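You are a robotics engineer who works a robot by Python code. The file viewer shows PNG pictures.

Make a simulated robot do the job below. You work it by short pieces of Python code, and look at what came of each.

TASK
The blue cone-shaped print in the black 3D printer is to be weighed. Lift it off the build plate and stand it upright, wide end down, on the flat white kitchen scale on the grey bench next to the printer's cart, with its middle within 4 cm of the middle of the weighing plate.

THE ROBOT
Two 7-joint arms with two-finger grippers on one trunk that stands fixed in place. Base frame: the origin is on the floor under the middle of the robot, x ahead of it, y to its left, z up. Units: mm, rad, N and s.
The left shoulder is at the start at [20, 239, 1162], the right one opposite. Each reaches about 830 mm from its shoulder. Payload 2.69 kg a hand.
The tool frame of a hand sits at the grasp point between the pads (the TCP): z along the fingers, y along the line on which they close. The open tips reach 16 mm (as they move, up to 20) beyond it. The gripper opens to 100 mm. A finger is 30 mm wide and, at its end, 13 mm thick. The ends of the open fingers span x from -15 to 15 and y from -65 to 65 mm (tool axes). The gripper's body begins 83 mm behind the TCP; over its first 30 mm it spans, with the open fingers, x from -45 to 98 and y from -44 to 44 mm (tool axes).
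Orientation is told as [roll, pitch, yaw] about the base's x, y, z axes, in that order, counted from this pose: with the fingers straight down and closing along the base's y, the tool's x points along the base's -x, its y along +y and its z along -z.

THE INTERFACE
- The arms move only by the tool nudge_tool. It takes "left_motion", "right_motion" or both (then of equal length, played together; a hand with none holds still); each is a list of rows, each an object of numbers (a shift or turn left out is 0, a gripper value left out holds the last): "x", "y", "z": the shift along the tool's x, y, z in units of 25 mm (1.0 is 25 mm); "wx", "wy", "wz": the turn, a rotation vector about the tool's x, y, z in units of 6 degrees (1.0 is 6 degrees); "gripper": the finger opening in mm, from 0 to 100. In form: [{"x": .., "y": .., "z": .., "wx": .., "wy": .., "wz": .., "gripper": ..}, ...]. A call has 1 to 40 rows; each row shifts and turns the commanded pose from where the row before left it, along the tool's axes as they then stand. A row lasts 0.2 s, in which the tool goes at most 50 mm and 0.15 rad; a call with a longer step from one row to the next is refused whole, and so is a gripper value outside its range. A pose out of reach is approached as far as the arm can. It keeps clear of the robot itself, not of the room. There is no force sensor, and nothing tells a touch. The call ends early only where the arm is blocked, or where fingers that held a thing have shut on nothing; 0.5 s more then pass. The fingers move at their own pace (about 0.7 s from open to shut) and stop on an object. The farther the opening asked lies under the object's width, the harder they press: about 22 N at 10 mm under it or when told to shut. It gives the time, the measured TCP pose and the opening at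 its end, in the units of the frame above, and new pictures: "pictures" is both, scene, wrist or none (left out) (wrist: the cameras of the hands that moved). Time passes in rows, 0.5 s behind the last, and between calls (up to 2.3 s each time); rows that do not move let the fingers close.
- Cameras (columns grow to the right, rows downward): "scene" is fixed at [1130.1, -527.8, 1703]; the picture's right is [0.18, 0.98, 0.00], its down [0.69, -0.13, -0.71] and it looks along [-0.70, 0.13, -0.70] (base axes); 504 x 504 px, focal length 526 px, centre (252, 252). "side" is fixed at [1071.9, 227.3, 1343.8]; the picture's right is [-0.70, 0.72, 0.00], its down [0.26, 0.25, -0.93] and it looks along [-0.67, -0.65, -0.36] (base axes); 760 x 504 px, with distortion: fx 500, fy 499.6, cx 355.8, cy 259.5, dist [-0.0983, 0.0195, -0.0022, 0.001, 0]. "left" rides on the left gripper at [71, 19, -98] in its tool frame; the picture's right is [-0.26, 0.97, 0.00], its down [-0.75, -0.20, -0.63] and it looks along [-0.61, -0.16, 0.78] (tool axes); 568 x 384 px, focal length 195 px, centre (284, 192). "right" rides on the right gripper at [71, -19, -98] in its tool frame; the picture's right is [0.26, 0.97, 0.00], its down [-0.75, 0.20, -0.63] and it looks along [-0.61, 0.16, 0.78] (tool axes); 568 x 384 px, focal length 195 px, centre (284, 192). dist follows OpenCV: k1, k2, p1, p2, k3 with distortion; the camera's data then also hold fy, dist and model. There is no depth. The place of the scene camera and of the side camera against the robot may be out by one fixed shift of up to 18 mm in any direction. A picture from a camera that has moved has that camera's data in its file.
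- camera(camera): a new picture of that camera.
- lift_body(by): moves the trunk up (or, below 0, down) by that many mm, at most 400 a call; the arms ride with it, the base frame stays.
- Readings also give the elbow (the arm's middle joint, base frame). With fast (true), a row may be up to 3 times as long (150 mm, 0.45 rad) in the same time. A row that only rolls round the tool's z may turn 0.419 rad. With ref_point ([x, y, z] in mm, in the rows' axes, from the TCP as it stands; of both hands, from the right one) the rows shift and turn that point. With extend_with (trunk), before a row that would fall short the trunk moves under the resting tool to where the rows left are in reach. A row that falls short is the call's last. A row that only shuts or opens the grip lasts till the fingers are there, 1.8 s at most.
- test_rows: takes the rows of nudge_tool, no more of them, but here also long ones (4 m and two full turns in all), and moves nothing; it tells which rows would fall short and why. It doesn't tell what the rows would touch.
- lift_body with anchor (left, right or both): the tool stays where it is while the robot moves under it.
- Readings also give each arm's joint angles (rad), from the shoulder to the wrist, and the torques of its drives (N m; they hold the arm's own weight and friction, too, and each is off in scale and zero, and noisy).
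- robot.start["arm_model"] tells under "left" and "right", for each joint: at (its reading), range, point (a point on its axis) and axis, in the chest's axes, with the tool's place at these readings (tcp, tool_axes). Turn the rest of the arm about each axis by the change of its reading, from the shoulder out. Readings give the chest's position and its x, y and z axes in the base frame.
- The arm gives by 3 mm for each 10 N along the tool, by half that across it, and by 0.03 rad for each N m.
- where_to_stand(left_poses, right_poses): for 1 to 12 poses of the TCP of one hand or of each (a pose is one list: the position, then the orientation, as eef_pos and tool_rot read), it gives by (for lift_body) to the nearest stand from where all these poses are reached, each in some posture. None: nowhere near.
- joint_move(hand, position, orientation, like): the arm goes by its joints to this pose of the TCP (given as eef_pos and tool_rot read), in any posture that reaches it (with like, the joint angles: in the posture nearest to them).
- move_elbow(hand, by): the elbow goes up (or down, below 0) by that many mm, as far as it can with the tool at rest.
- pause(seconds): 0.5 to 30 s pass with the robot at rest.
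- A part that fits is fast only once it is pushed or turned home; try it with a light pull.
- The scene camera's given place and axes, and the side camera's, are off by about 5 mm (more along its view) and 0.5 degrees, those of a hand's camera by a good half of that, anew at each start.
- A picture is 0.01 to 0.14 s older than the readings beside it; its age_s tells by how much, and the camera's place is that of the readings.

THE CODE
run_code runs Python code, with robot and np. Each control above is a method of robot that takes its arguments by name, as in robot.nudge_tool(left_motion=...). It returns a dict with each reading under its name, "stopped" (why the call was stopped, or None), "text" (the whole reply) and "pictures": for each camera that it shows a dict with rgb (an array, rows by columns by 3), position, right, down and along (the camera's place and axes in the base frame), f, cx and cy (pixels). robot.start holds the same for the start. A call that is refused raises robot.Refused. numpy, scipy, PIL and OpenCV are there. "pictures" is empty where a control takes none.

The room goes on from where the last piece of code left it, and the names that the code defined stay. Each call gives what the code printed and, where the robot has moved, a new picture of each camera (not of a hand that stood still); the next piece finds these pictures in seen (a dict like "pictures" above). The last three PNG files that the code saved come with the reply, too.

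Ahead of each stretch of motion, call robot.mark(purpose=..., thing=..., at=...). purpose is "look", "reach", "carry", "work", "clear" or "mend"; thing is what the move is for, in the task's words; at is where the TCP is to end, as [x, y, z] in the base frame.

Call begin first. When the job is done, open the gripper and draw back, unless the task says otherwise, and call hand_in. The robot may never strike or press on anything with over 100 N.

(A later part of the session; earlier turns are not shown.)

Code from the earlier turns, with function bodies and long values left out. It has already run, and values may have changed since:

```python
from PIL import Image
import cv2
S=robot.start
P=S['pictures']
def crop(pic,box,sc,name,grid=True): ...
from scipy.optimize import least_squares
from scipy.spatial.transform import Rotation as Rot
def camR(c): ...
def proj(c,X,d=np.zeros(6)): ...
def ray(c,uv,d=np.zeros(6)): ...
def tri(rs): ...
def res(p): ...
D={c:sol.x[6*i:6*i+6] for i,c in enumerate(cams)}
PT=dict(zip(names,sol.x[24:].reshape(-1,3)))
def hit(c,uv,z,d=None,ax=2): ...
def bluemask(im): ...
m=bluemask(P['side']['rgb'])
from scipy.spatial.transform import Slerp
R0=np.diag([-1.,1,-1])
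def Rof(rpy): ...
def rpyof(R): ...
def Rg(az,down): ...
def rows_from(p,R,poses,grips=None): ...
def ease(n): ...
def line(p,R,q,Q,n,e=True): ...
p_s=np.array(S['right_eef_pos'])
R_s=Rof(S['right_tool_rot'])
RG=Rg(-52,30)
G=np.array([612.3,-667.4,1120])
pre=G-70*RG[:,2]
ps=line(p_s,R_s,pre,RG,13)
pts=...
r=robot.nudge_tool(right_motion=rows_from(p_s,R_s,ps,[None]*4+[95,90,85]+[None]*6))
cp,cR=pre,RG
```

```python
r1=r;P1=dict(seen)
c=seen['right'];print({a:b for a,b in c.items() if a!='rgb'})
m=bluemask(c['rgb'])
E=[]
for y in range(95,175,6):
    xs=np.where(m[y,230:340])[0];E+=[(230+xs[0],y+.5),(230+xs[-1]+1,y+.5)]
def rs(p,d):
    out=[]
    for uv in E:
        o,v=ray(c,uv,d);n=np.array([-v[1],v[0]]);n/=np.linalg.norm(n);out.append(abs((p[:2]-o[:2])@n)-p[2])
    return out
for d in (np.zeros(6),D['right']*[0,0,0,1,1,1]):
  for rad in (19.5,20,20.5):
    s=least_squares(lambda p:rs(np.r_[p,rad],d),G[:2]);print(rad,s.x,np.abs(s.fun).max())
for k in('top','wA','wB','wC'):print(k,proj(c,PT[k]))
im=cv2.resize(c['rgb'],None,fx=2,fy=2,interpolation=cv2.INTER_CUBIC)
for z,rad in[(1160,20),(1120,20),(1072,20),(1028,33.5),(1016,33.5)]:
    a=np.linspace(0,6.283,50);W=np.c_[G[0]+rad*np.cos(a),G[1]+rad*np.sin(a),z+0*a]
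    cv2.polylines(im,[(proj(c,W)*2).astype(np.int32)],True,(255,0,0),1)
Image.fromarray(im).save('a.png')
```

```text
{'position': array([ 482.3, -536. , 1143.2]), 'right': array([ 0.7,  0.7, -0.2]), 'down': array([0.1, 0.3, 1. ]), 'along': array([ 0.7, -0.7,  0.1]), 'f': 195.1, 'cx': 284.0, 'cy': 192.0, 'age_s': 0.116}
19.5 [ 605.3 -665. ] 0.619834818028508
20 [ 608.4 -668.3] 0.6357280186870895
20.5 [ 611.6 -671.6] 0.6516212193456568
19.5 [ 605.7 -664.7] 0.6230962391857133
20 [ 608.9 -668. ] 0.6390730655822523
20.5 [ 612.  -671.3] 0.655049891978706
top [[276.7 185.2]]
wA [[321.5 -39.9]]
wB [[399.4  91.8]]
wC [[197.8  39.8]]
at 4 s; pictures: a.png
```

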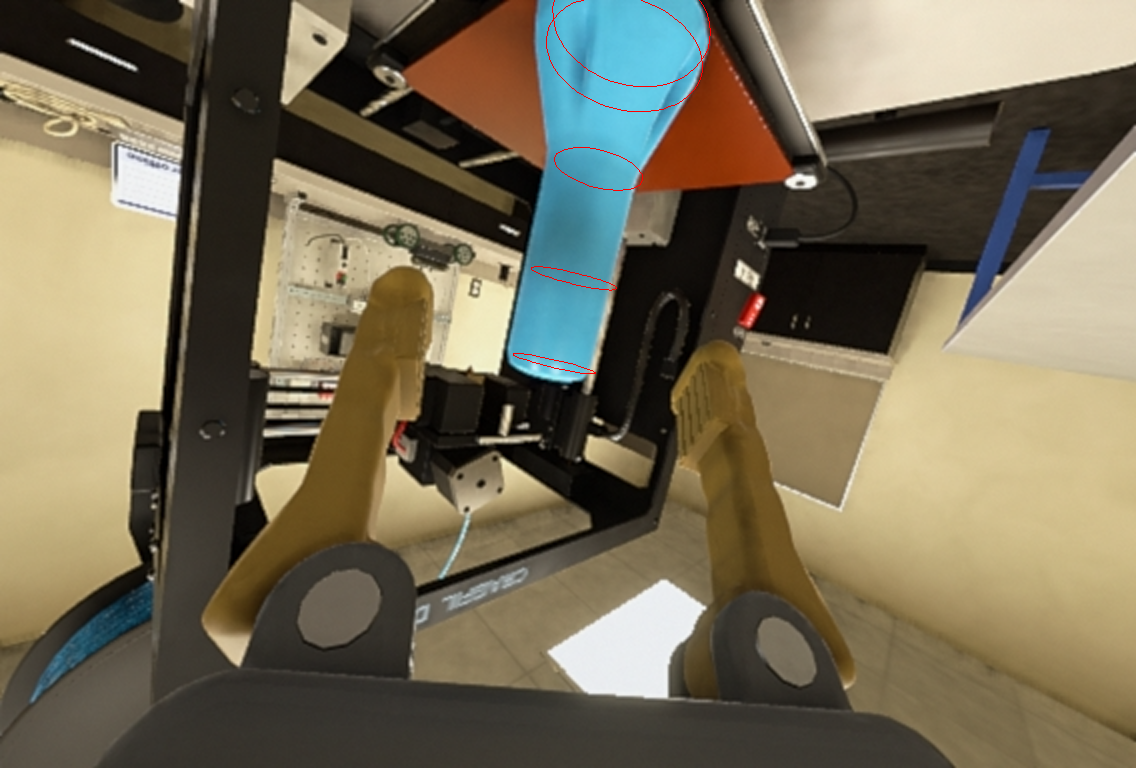

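```python
G=np.array([609.2,-668.2,1120.])
q=cp+70*cR[:,2]
r=robot.nudge_tool(right_motion=rows_from(cp,cR,line(cp,cR,q,cR,5),[None,None,78,70,64]));cp=q
print(r['text']);r_open=r
e=Rof(r['right_tool_rot']).T@(G-np.array(r['right_eef_pos']));print('error in tool axes',e)
if abs(e[1])<2.5 and np.linalg.norm(e)<6:
    r=robot.nudge_tool(right_motion=[dict(gripper=25)]);print(r['text']);r_grip=r
```

```text
clock: 6.8
left_eef_pos: [425.4, -75.7, 1254.3]
left_tool_rot: [0.001, 0.002, -0.003]
left_gripper_width: 99.9
left_joint angles: [2.621, -0.281, 0.78, 0.941, -0.192, -1.632, 0.791]
left_joint torques: [11.89, 7.59, 0.99, -6.15, 0.12, 0.19, 0.03]
left_elbow: [190.0, 129.5, 1415.1]
right_eef_pos: [608.9, -667.8, 1121.2]
right_tool_rot: [-0.003, -1.044, -0.908]
right_gripper_width: 63.4
right_joint angles: [2.206, 0.199, -0.754, 1.192, 0.229, -0.105, 0.337]
right_joint torques: [16.06, -5.53, -3.21, -5.5, 0.09, 0.78, -0.14]
right_elbow: [285.5, -322.1, 1328.4]
right joints allow a turn about the tool's z of: [3.316, -4.363]
trunk travel left (down, up): [-389.0, 301.0]
chest position: [19.6, -1.4, 1162.2]
chest axes: [[0.9999, -0.0001, -0.0173], [0.0001, 1.0, 0.0001], [0.0173, -0.0001, 0.9999]]
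error in tool axes [ 0.8 -0.   1. ]
clock: 7.3
left_eef_pos: [425.3, -75.7, 1254.3]
left_tool_rot: [0.001, 0.002, -0.003]
left_gripper_width: 99.9
left_joint angles: [2.621, -0.281, 0.78, 0.941, -0.192, -1.632, 0.791]
left_joint torques: [11.75, 7.86, 0.87, -6.22, 0.15, 0.22, -0.01]
left_elbow: [190.0, 129.5, 1415.1]
right_eef_pos: [609.2, -668.0, 1121.0]
right_tool_rot: [-0.007, -1.041, -0.904]
right_gripper_width: 36.7
right_joint angles: [2.204, 0.201, -0.752, 1.189, 0.227, -0.106, 0.335]
right_joint torques: [15.37, -5.89, -2.91, -5.21, 0.21, 0.71, -0.06]
right_elbow: [285.5, -322.1, 1328.4]
right joints allow a turn about the tool's z of: [3.316, -4.363]
trunk travel left (down, up): [-389.0, 301.0]
chest position: [19.6, -1.4, 1162.3]
chest axes: [[0.9999, -0.0001, -0.0173], [0.0001, 1.0, 0.0], [0.0173, 0.0, 0.9999]]
at 7 s; pictures: scene, right, side
```

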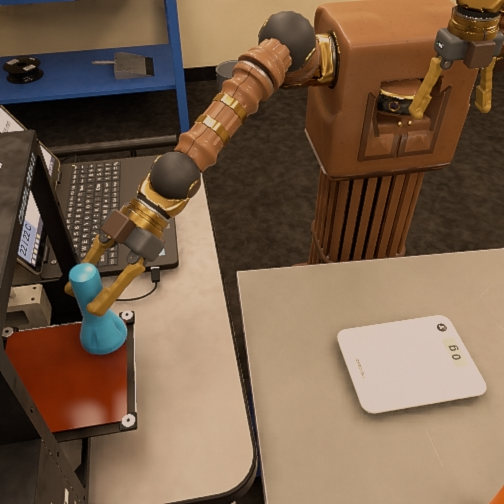

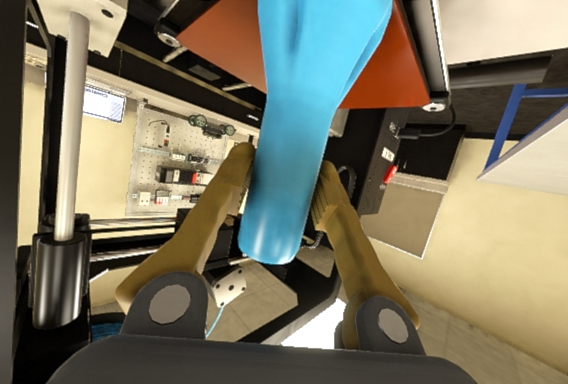

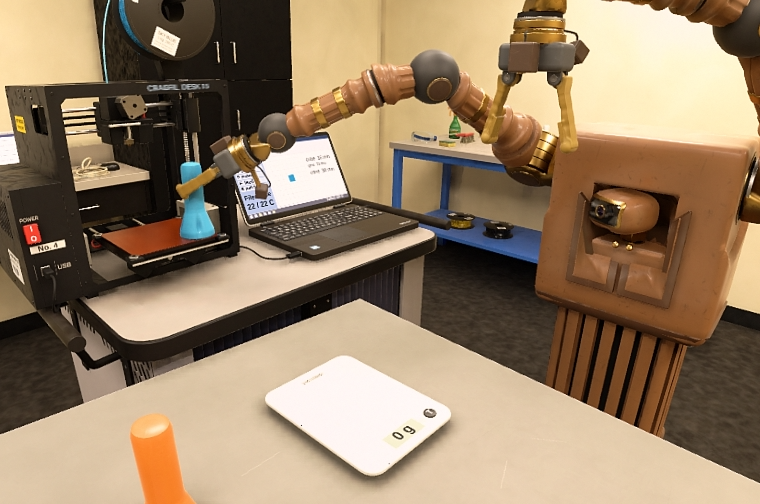

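```python
P2=dict(seen)
robot.mark(purpose='carry',thing='blue cone-shaped print',at=[665.,-169.,1003.])
q=cp+[0,0,32]
r=robot.nudge_tool(right_motion=rows_from(cp,cR,line(cp,cR,q,cR,5)));cp=q
print(r['text']);r_lift=r
```

```text
clock: 8.9
left_eef_pos: [425.5, -75.8, 1254.2]
left_tool_rot: [0.003, 0.002, -0.003]
left_gripper_width: 99.9
left_joint angles: [2.621, -0.281, 0.78, 0.941, -0.192, -1.632, 0.791]
left_joint torques: [11.9, 7.83, 0.88, -6.24, 0.15, 0.18, 0.01]
left_elbow: [190.0, 129.5, 1415.1]
right_eef_pos: [609.3, -666.9, 1153.4]
right_tool_rot: [-0.005, -1.042, -0.903]
right_gripper_width: 36.7
right_joint angles: [2.251, 0.195, -0.77, 1.157, 0.218, -0.176, 0.321]
right_joint torques: [16.09, -5.7, -3.32, -5.97, 0.15, 0.86, -0.09]
right_elbow: [278.3, -322.0, 1343.5]
right joints allow a turn about the tool's z of: [3.316, -4.363]
trunk travel left (down, up): [-389.0, 301.0]
chest position: [19.7, -1.5, 1162.2]
chest axes: [[0.9998, -0.0001, -0.0174], [0.0001, 1.0, 0.0001], [0.0174, -0.0001, 0.9998]]
at 9 s; pictures: scene, right, side
```

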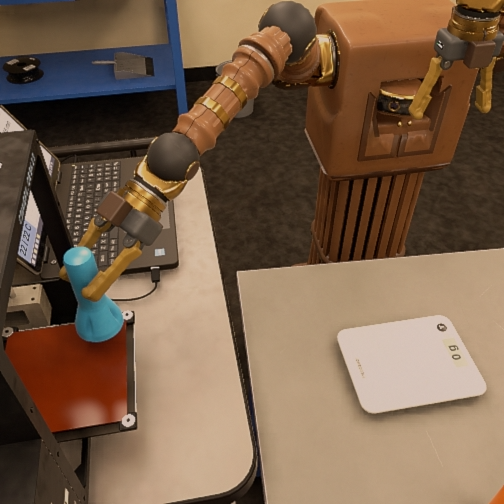

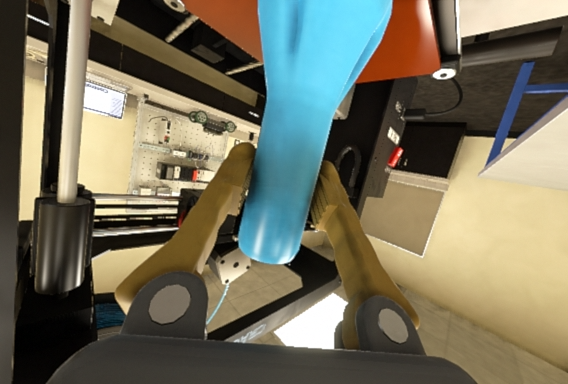

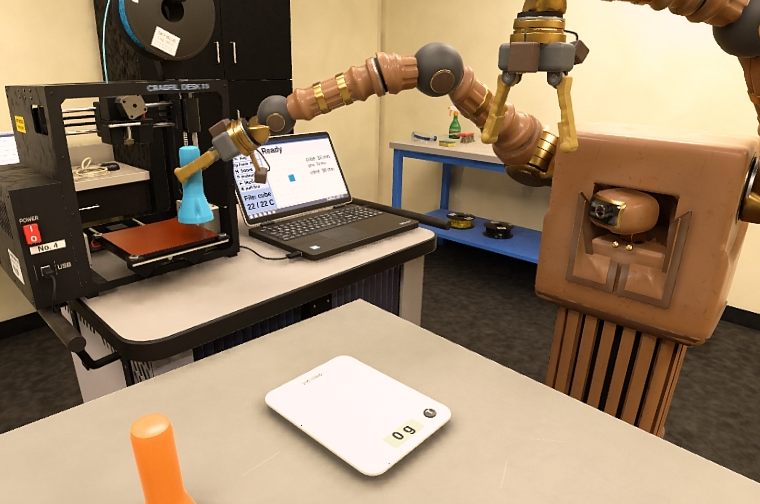

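```python
P3=dict(seen)
pm=np.array(r['right_eef_pos']);cp=pm.copy()
A=np.array([664.,-169,1026]);B=[pm,np.array([612,-480,1160.]),np.array([662,-172,1150.]),A]
ps=[]
for t in ease(18):
    q=(1-t)**3*B[0]+3*(1-t)**2*t*B[1]+3*(1-t)*t*t*B[2]+t**3*B[3]
    s=(q[1]-pm[1])/(A[1]-pm[1])
    ps.append((q,Rg(-52+66*s,30)))
rows=rows_from(cp,cR,ps)
print([round(25*np.linalg.norm([a['x'],a['y'],a['z']])) for a in rows])
t=robot.test_rows(right_motion=rows);print(t['text'])
if 'every row is in reach' in t['text']:
    r=robot.nudge_tool(right_motion=rows);cp,cR=ps[-1];print(r['text']);r_above=r
```

```text
[14, 21, 28, 34, 39, 43, 46, 47, 46, 44, 40, 35, 29, 24, 20, 16, 13, 9]
every row is in reach
clock: 13.0
left_eef_pos: [425.5, -75.7, 1254.3]
left_tool_rot: [0.001, 0.002, -0.003]
left_gripper_width: 99.9
left_joint angles: [2.621, -0.281, 0.782, 0.941, -0.192, -1.632, 0.791]
left_joint torques: [11.51, 7.3, 1.06, -6.58, 0.15, 0.16, 0.01]
left_elbow: [190.0, 129.5, 1415.1]
right_eef_pos: [664.5, -170.6, 1026.3]
right_tool_rot: [0.006, -1.047, 0.235]
right_gripper_width: 36.7
right_joint angles: [2.314, 0.07, 0.148, 1.698, -0.218, 0.421, -0.031]
right_joint torques: [16.51, 0.4, 2.32, -4.82, 0.12, 1.07, -0.11]
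right_elbow: [276.7, -257.1, 1360.4]
right joints allow a turn about the tool's z of: [5.76, -1.222]
trunk travel left (down, up): [-389.0, 301.0]
chest position: [19.7, -1.4, 1162.2]
chest axes: [[0.9998, 0.0, -0.0174], [0.0, 1.0, 0.0001], [0.0174, -0.0001, 0.9998]]
at 13 s; pictures: scene, right, side
```

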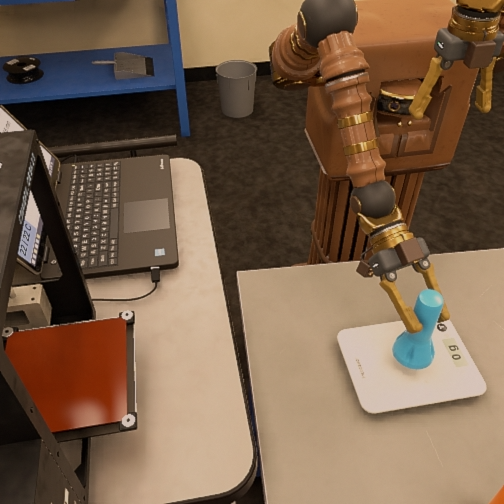

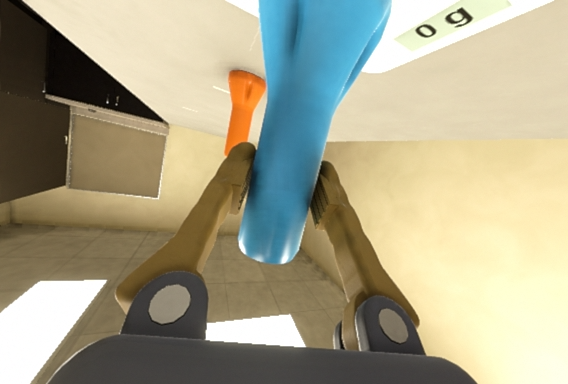

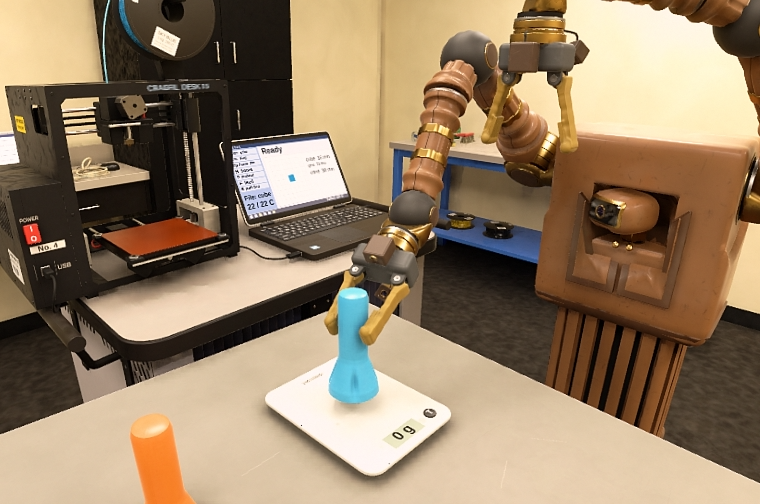

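```python
P4=dict(seen)
def outline(pic,box):
    x0,y0,x1,y1=box;sc=4
    im=cv2.resize(np.ascontiguousarray(pic['rgb'][y0:y1,x0:x1]),None,fx=sc,fy=sc,interpolation=cv2.INTER_LINEAR).astype(int)
    m=((im[...,2]-im[...,0])>35).astype(np.uint8)
    cs,_=cv2.findContours(m,cv2.RETR_EXTERNAL,cv2.CHAIN_APPROX_NONE);return (max(cs,key=cv2.contourArea)[:,0]+.5)/sc+[x0,y0]
def basefit(PP):
    O={'side':outline(PP['side'],(315,275,400,430)),'scene':outline(PP['scene'],(380,280,455,385))}
    O={k:v[v[:,1]>v[:,1].max()-(9 if k=='side' else 11)][::4] for k,v in O.items()}
    f=lambda p:[np.linalg.norm(hit(k,u,p[2])[:2]-p[:2])-p[3] for k in O for u in O[k]]
    s=least_squares(f,[664,-170,920,33.5]);return s.x,np.abs(s.fun).max()
print(basefit(P4))
print('zero from the hand camera',proj(P4['right'],PT['zero']))
crop(P4['side'],(280,260,460,450),5,'a.png');crop(P4['scene'],(330,260,500,420),5,'b.png');crop(P4['right'],(350,0,540,100),5,'c.png')
```

```text
(array([ 668.6, -167.6,  925.4,   32.6]), np.float64(1.073801468860701))
zero from the hand camera [[418.9  36.3]]
at 13 s; pictures: a.png, b.png, c.png
```

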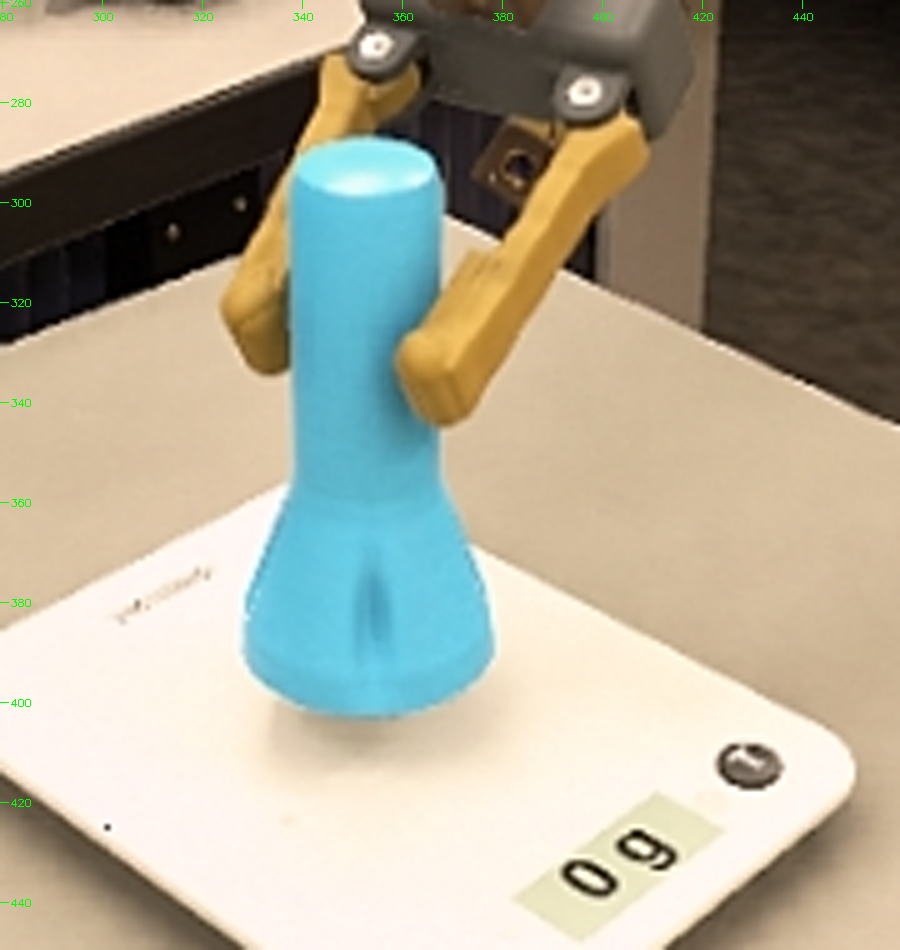

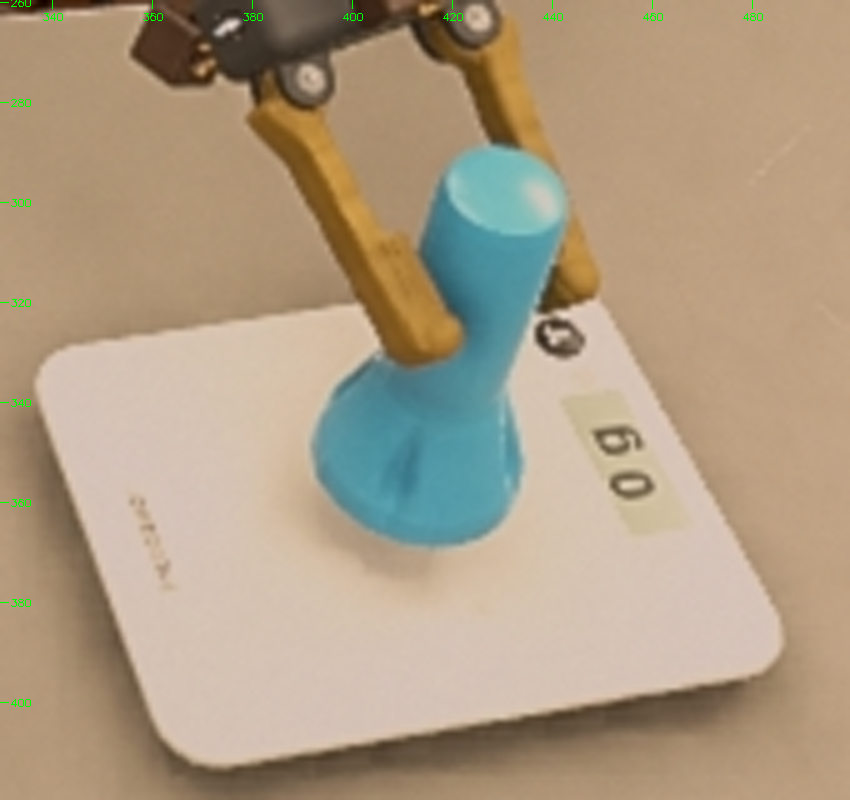

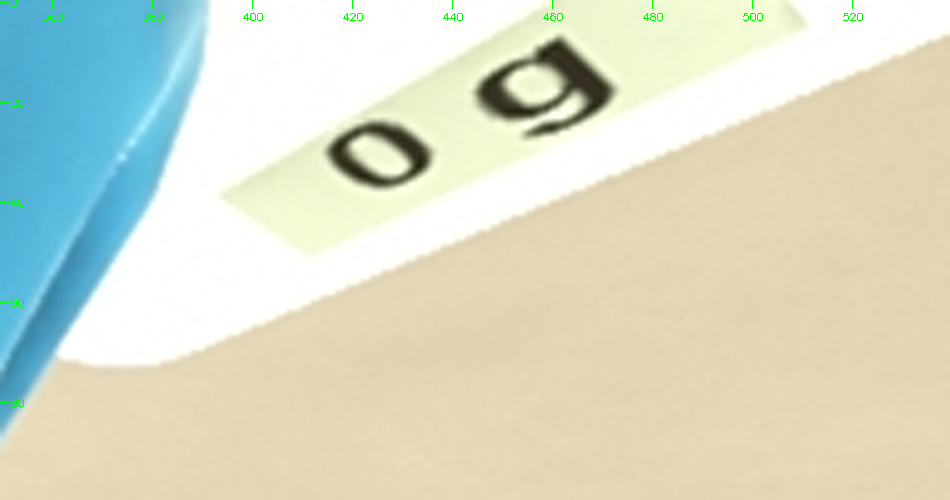

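```python
T=tri([ray(P['side'],(353.2,293.2),D['side']),ray(P['scene'],(431,297.8),D['scene'])]);print('top',T,proj(P['side'],T,D['side']),proj(P['scene'],T,D['scene']))
O={'side':outline(P['side'],(170,155,225,245)),'scene':outline(P['scene'],(60,255,135,365))}
O={k:v[v[:,1]>v[:,1].max()-(3 if k=='side' else 12)][::4] for k,v in O.items()}
for k in O:
    s=least_squares(lambda p:[np.linalg.norm(hit(k,u,p[0])[:2]-PT['top'][:2])-33 for u in O[k]],[1016]);print('start base z',k,s.x)
O={'side':outline(P4['side'],(315,275,400,430)),'scene':outline(P4['scene'],(380,280,455,385))}
O={k:v[v[:,1]>v[:,1].max()-9][::4] for k,v in O.items()}
for k in O:
    s=least_squares(lambda p:[np.linalg.norm(hit(k,u,p[0])[:2]-T[:2])-33 for u in O[k]],[920]);print('now base z',k,s.x)
o,v=ray(P4['right'],(426,31));print('zero, hand camera',o+v*((PT['zero']-o)[:2]@v[:2])/(v[:2]@v[:2]))
```

```text
top [ 667.3 -169.6 1068.3] [[353.3 293. ]] [[431. 298.]]
start base z side [1020.6]
start base z scene [1020.6]
now base z side [923.9]
now base z scene [925.8]
zero, hand camera [671.8 -80.4 894.1]
at 13 s; pictures: none, as the robot has not moved
```

```python
q=cp+[-1,0,-27]
r=robot.nudge_tool(right_motion=rows_from(cp,cR,[(cp+(q-cp)*t,cR) for t in(.2,.48,.72,.87,.95,1)]));cp=q
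print(r['text'])
c=robot.camera(camera='side')['pictures']['side'];crop(c,(280,280,460,470),5,'a.png')
```

```text
clock: 14.6
left_eef_pos: [425.5, -75.6, 1254.3]
left_tool_rot: [0.001, 0.002, -0.003]
left_gripper_width: 99.9
left_joint angles: [2.621, -0.281, 0.78, 0.941, -0.192, -1.632, 0.791]
left_joint torques: [11.77, 7.66, 0.79, -6.34, 0.14, 0.21, -0.01]
left_elbow: [190.0, 129.5, 1415.1]
right_eef_pos: [663.6, -169.5, 1000.2]
right_tool_rot: [0.008, -1.043, 0.235]
right_gripper_width: 36.7
right_joint angles: [2.251, 0.063, 0.143, 1.686, -0.215, 0.471, -0.038]
right_joint torques: [16.74, -0.63, 2.14, -4.57, 0.3, 1.11, -0.09]
right_elbow: [288.3, -253.4, 1342.5]
right joints allow a turn about the tool's z of: [5.76, -1.047]
trunk travel left (down, up): [-389.0, 301.0]
chest position: [19.7, -1.4, 1162.2]
chest axes: [[0.9998, 0.0, -0.0174], [0.0, 1.0, 0.0], [0.0174, 0.0, 0.9998]]
at 15 s; pictures: scene, right, side, a.png
```

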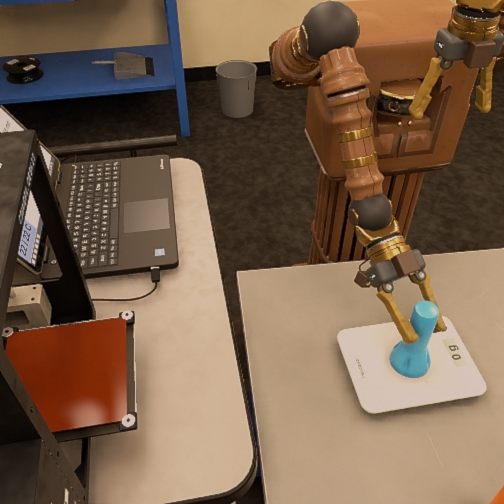

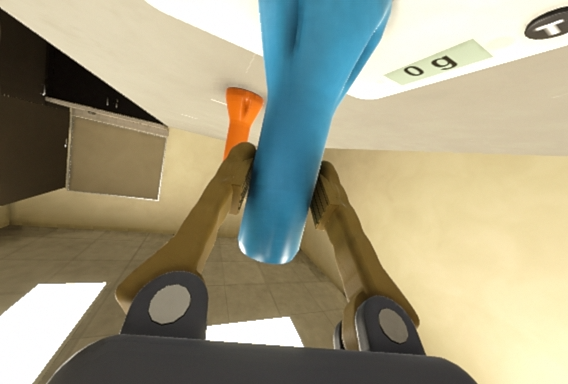

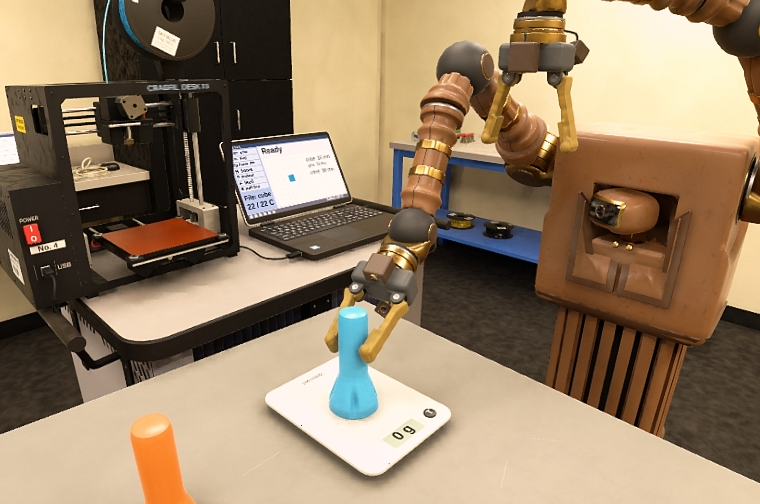

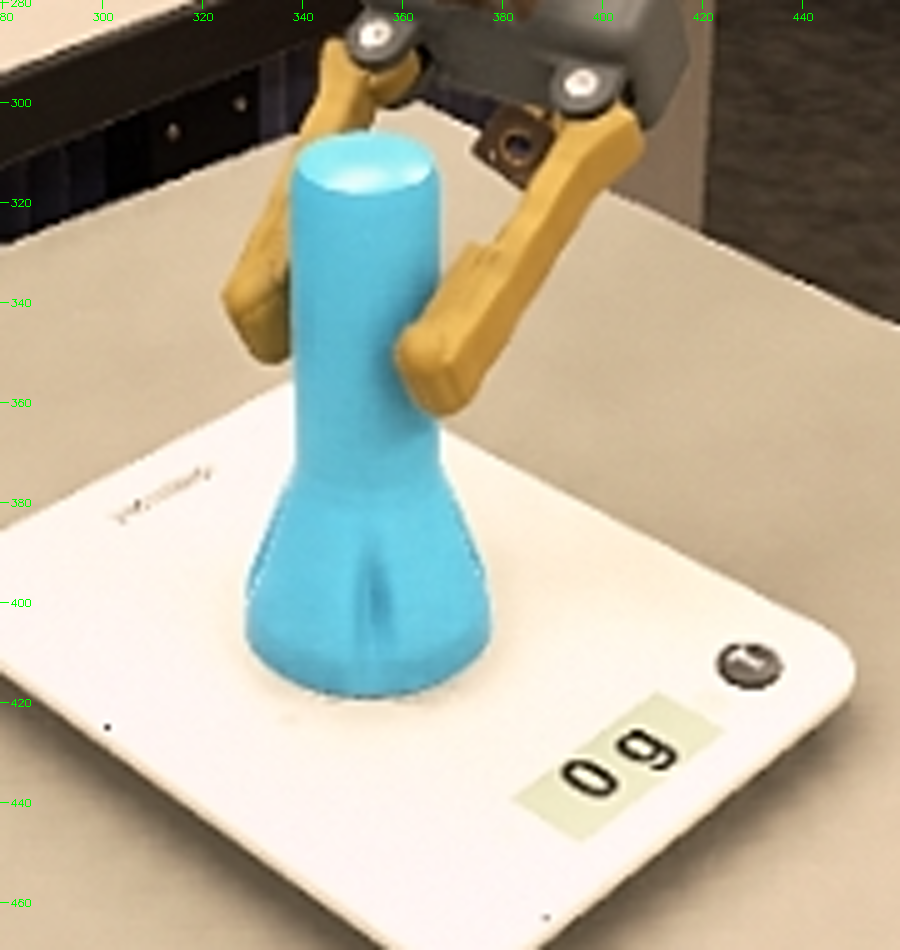

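```python
q=cp+[0,0,-2.5]
r=robot.nudge_tool(right_motion=rows_from(cp,cR,line(cp,cR,q,cR,2,False)));cp=q
print(r['text'])
```

```text
clock: 15.5
left_eef_pos: [425.1, -75.5, 1254.4]
left_tool_rot: [0.001, 0.002, -0.003]
left_gripper_width: 99.9
left_joint angles: [2.621, -0.281, 0.78, 0.941, -0.192, -1.632, 0.791]
left_joint torques: [11.68, 7.13, 0.83, -6.53, 0.14, 0.13, 0.04]
left_elbow: [190.0, 129.5, 1415.1]
right_eef_pos: [664.8, -170.2, 998.6]
right_tool_rot: [-0.001, -1.049, 0.241]
right_gripper_width: 36.7
right_joint angles: [2.25, 0.063, 0.141, 1.688, -0.216, 0.48, -0.04]
right_joint torques: [14.2, -0.12, 1.12, -3.26, 0.4, 0.34, -0.08]
right_elbow: [288.3, -253.4, 1342.5]
right joints allow a turn about the tool's z of: [5.76, -1.047]
trunk travel left (down, up): [-389.0, 301.0]
chest position: [19.4, -1.2, 1162.3]
chest axes: [[0.9999, 0.0, -0.0171], [0.0, 1.0, -0.0001], [0.0171, 0.0001, 0.9999]]
at 15 s; pictures: scene, side
```

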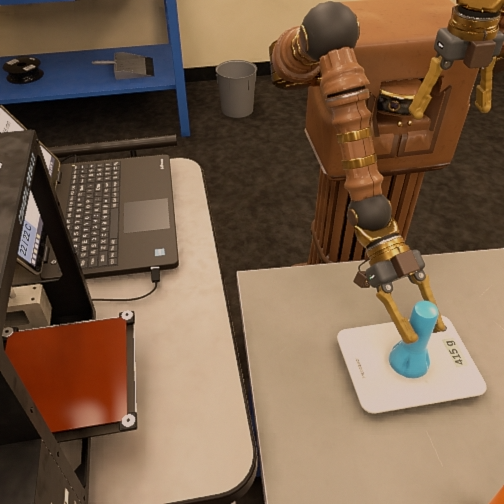

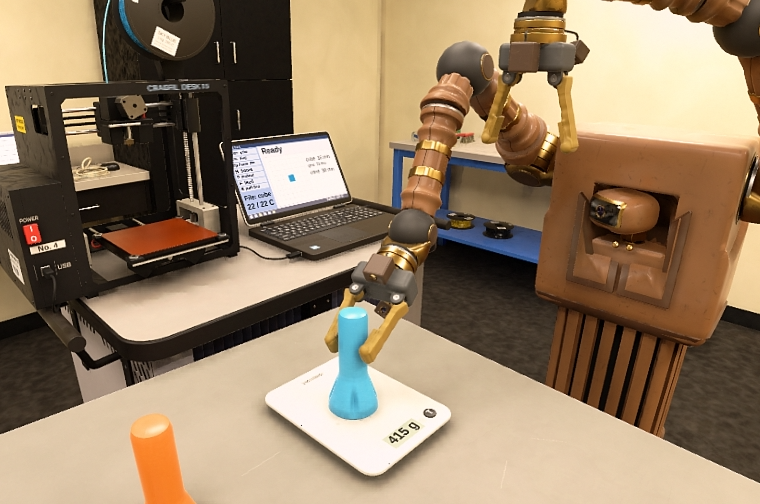

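```python
q=cp-135*cR[:,2]
rows=[dict(gripper=75)]+rows_from(cp,cR,line(cp,cR,q,cR,6),[90,100]+[None]*4)
t=robot.test_rows(right_motion=rows);print(t['text'])
if 'every row is in reach' in t['text']:
    robot.mark(purpose='clear',thing='blue cone-shaped print',at=[float(v) for v in q])
    r=robot.nudge_tool(right_motion=rows);print(r['text'])
    P5={k:robot.camera(camera=k)['pictures'][k] for k in('side','scene')}
    O={'side':outline(P5['side'],(315,275,400,430)),'scene':outline(P5['scene'],(380,280,455,390))}
    for k,v in O.items():
        v=v[v[:,1]>v[:,1].max()-10][::4]
        s=least_squares(lambda p:[np.linalg.norm(hit(k,u,898)[:2]-p)-33 for u in v],[665,-168]);print(k,s.x,'off middle',np.linalg.norm(s.x-[666.4,-166.1]))
    crop(P5['side'],(250,220,480,490),4,'a.png')
```

```text
every row is in reach
clock: 17.8
left_eef_pos: [425.4, -75.6, 1254.2]
left_tool_rot: [0.001, 0.002, -0.003]
left_gripper_width: 99.9
left_joint angles: [2.621, -0.281, 0.78, 0.939, -0.192, -1.632, 0.789]
left_joint torques: [12.19, 7.82, 0.5, -6.03, 0.11, 0.26, 0.01]
left_elbow: [190.0, 129.5, 1415.1]
right_eef_pos: [551.7, -198.1, 1061.1]
right_tool_rot: [-0.001, -1.048, 0.241]
right_gripper_width: 99.6
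right_joint angles: [2.62, 0.134, 0.079, 2.187, -0.225, 0.602, -0.072]
right_joint torques: [12.7, -0.65, 1.92, -3.22, 0.11, 0.78, -0.06]
right_elbow: [203.0, -279.2, 1427.5]
right joints allow a turn about the tool's z of: [5.411, -1.396]
trunk travel left (down, up): [-389.0, 301.0]
chest position: [19.6, -1.4, 1162.2]
chest axes: [[0.9999, 0.0, -0.0173], [0.0, 1.0, 0.0], [0.0173, 0.0, 0.9999]]
side [ 668.1 -169.3] off middle 3.66369447765786
scene [ 666.9 -169. ] off middle 2.981416826297567
at 18 s; pictures: scene, right, side, a.png
```

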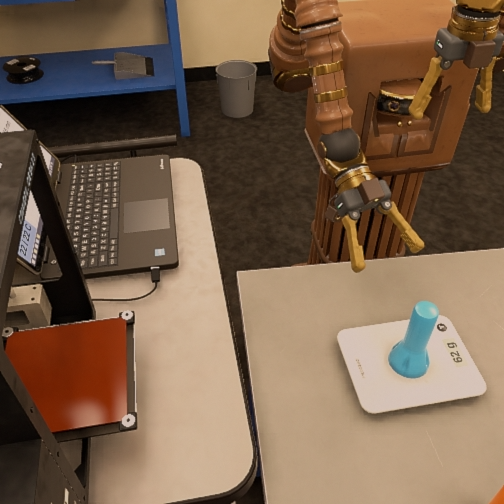

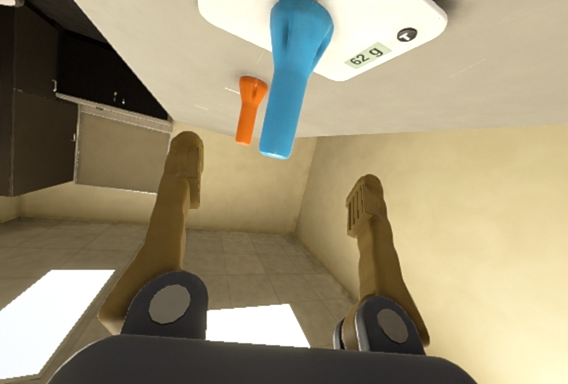

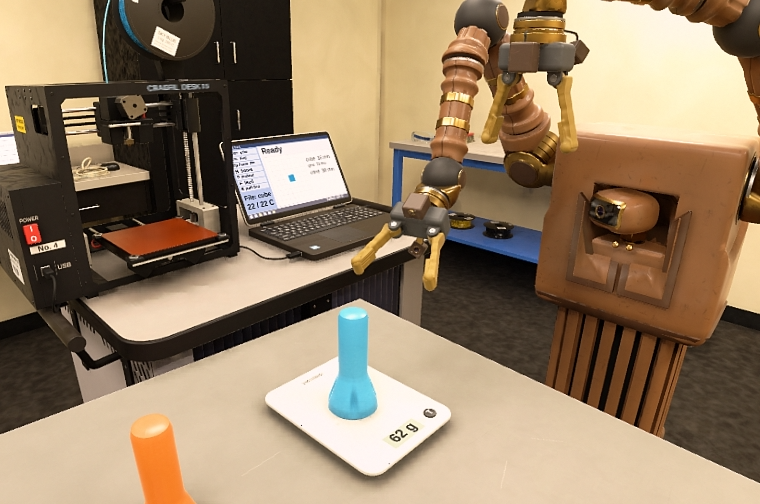

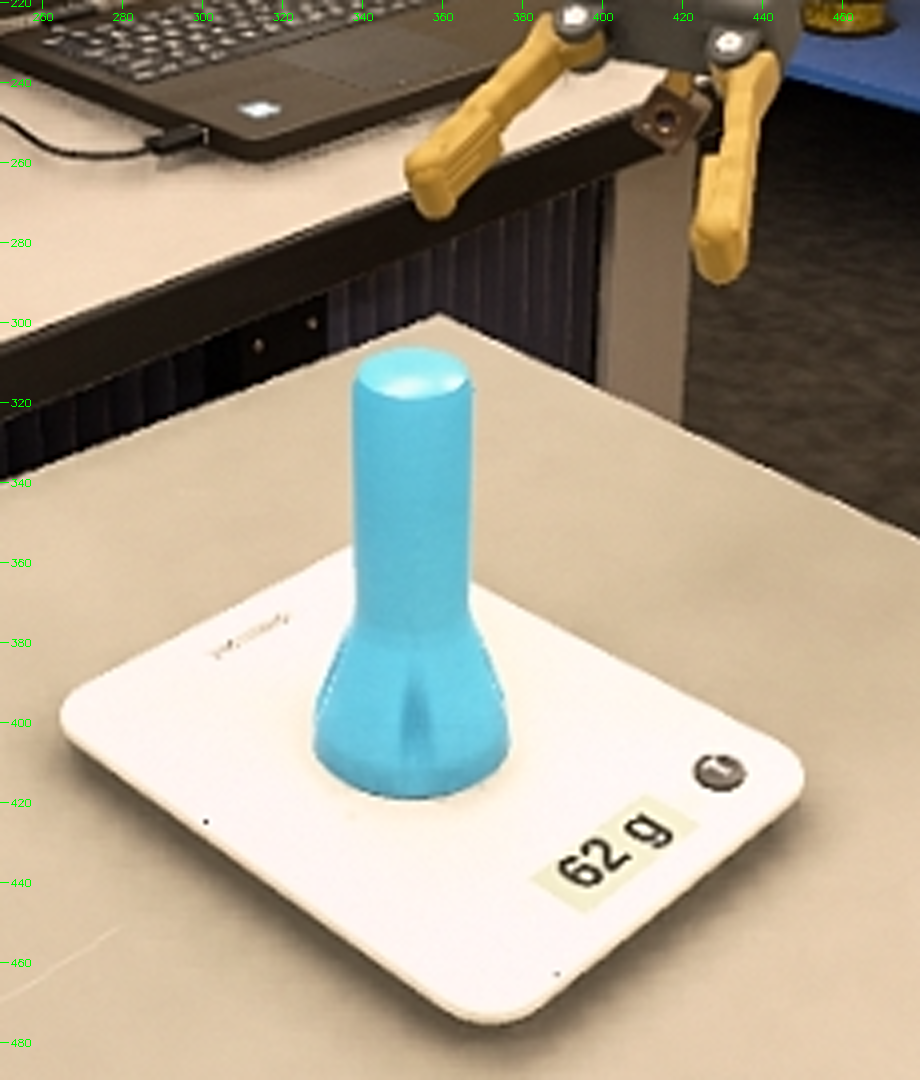

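Request:
hand_in()

```text
Handed in.
```

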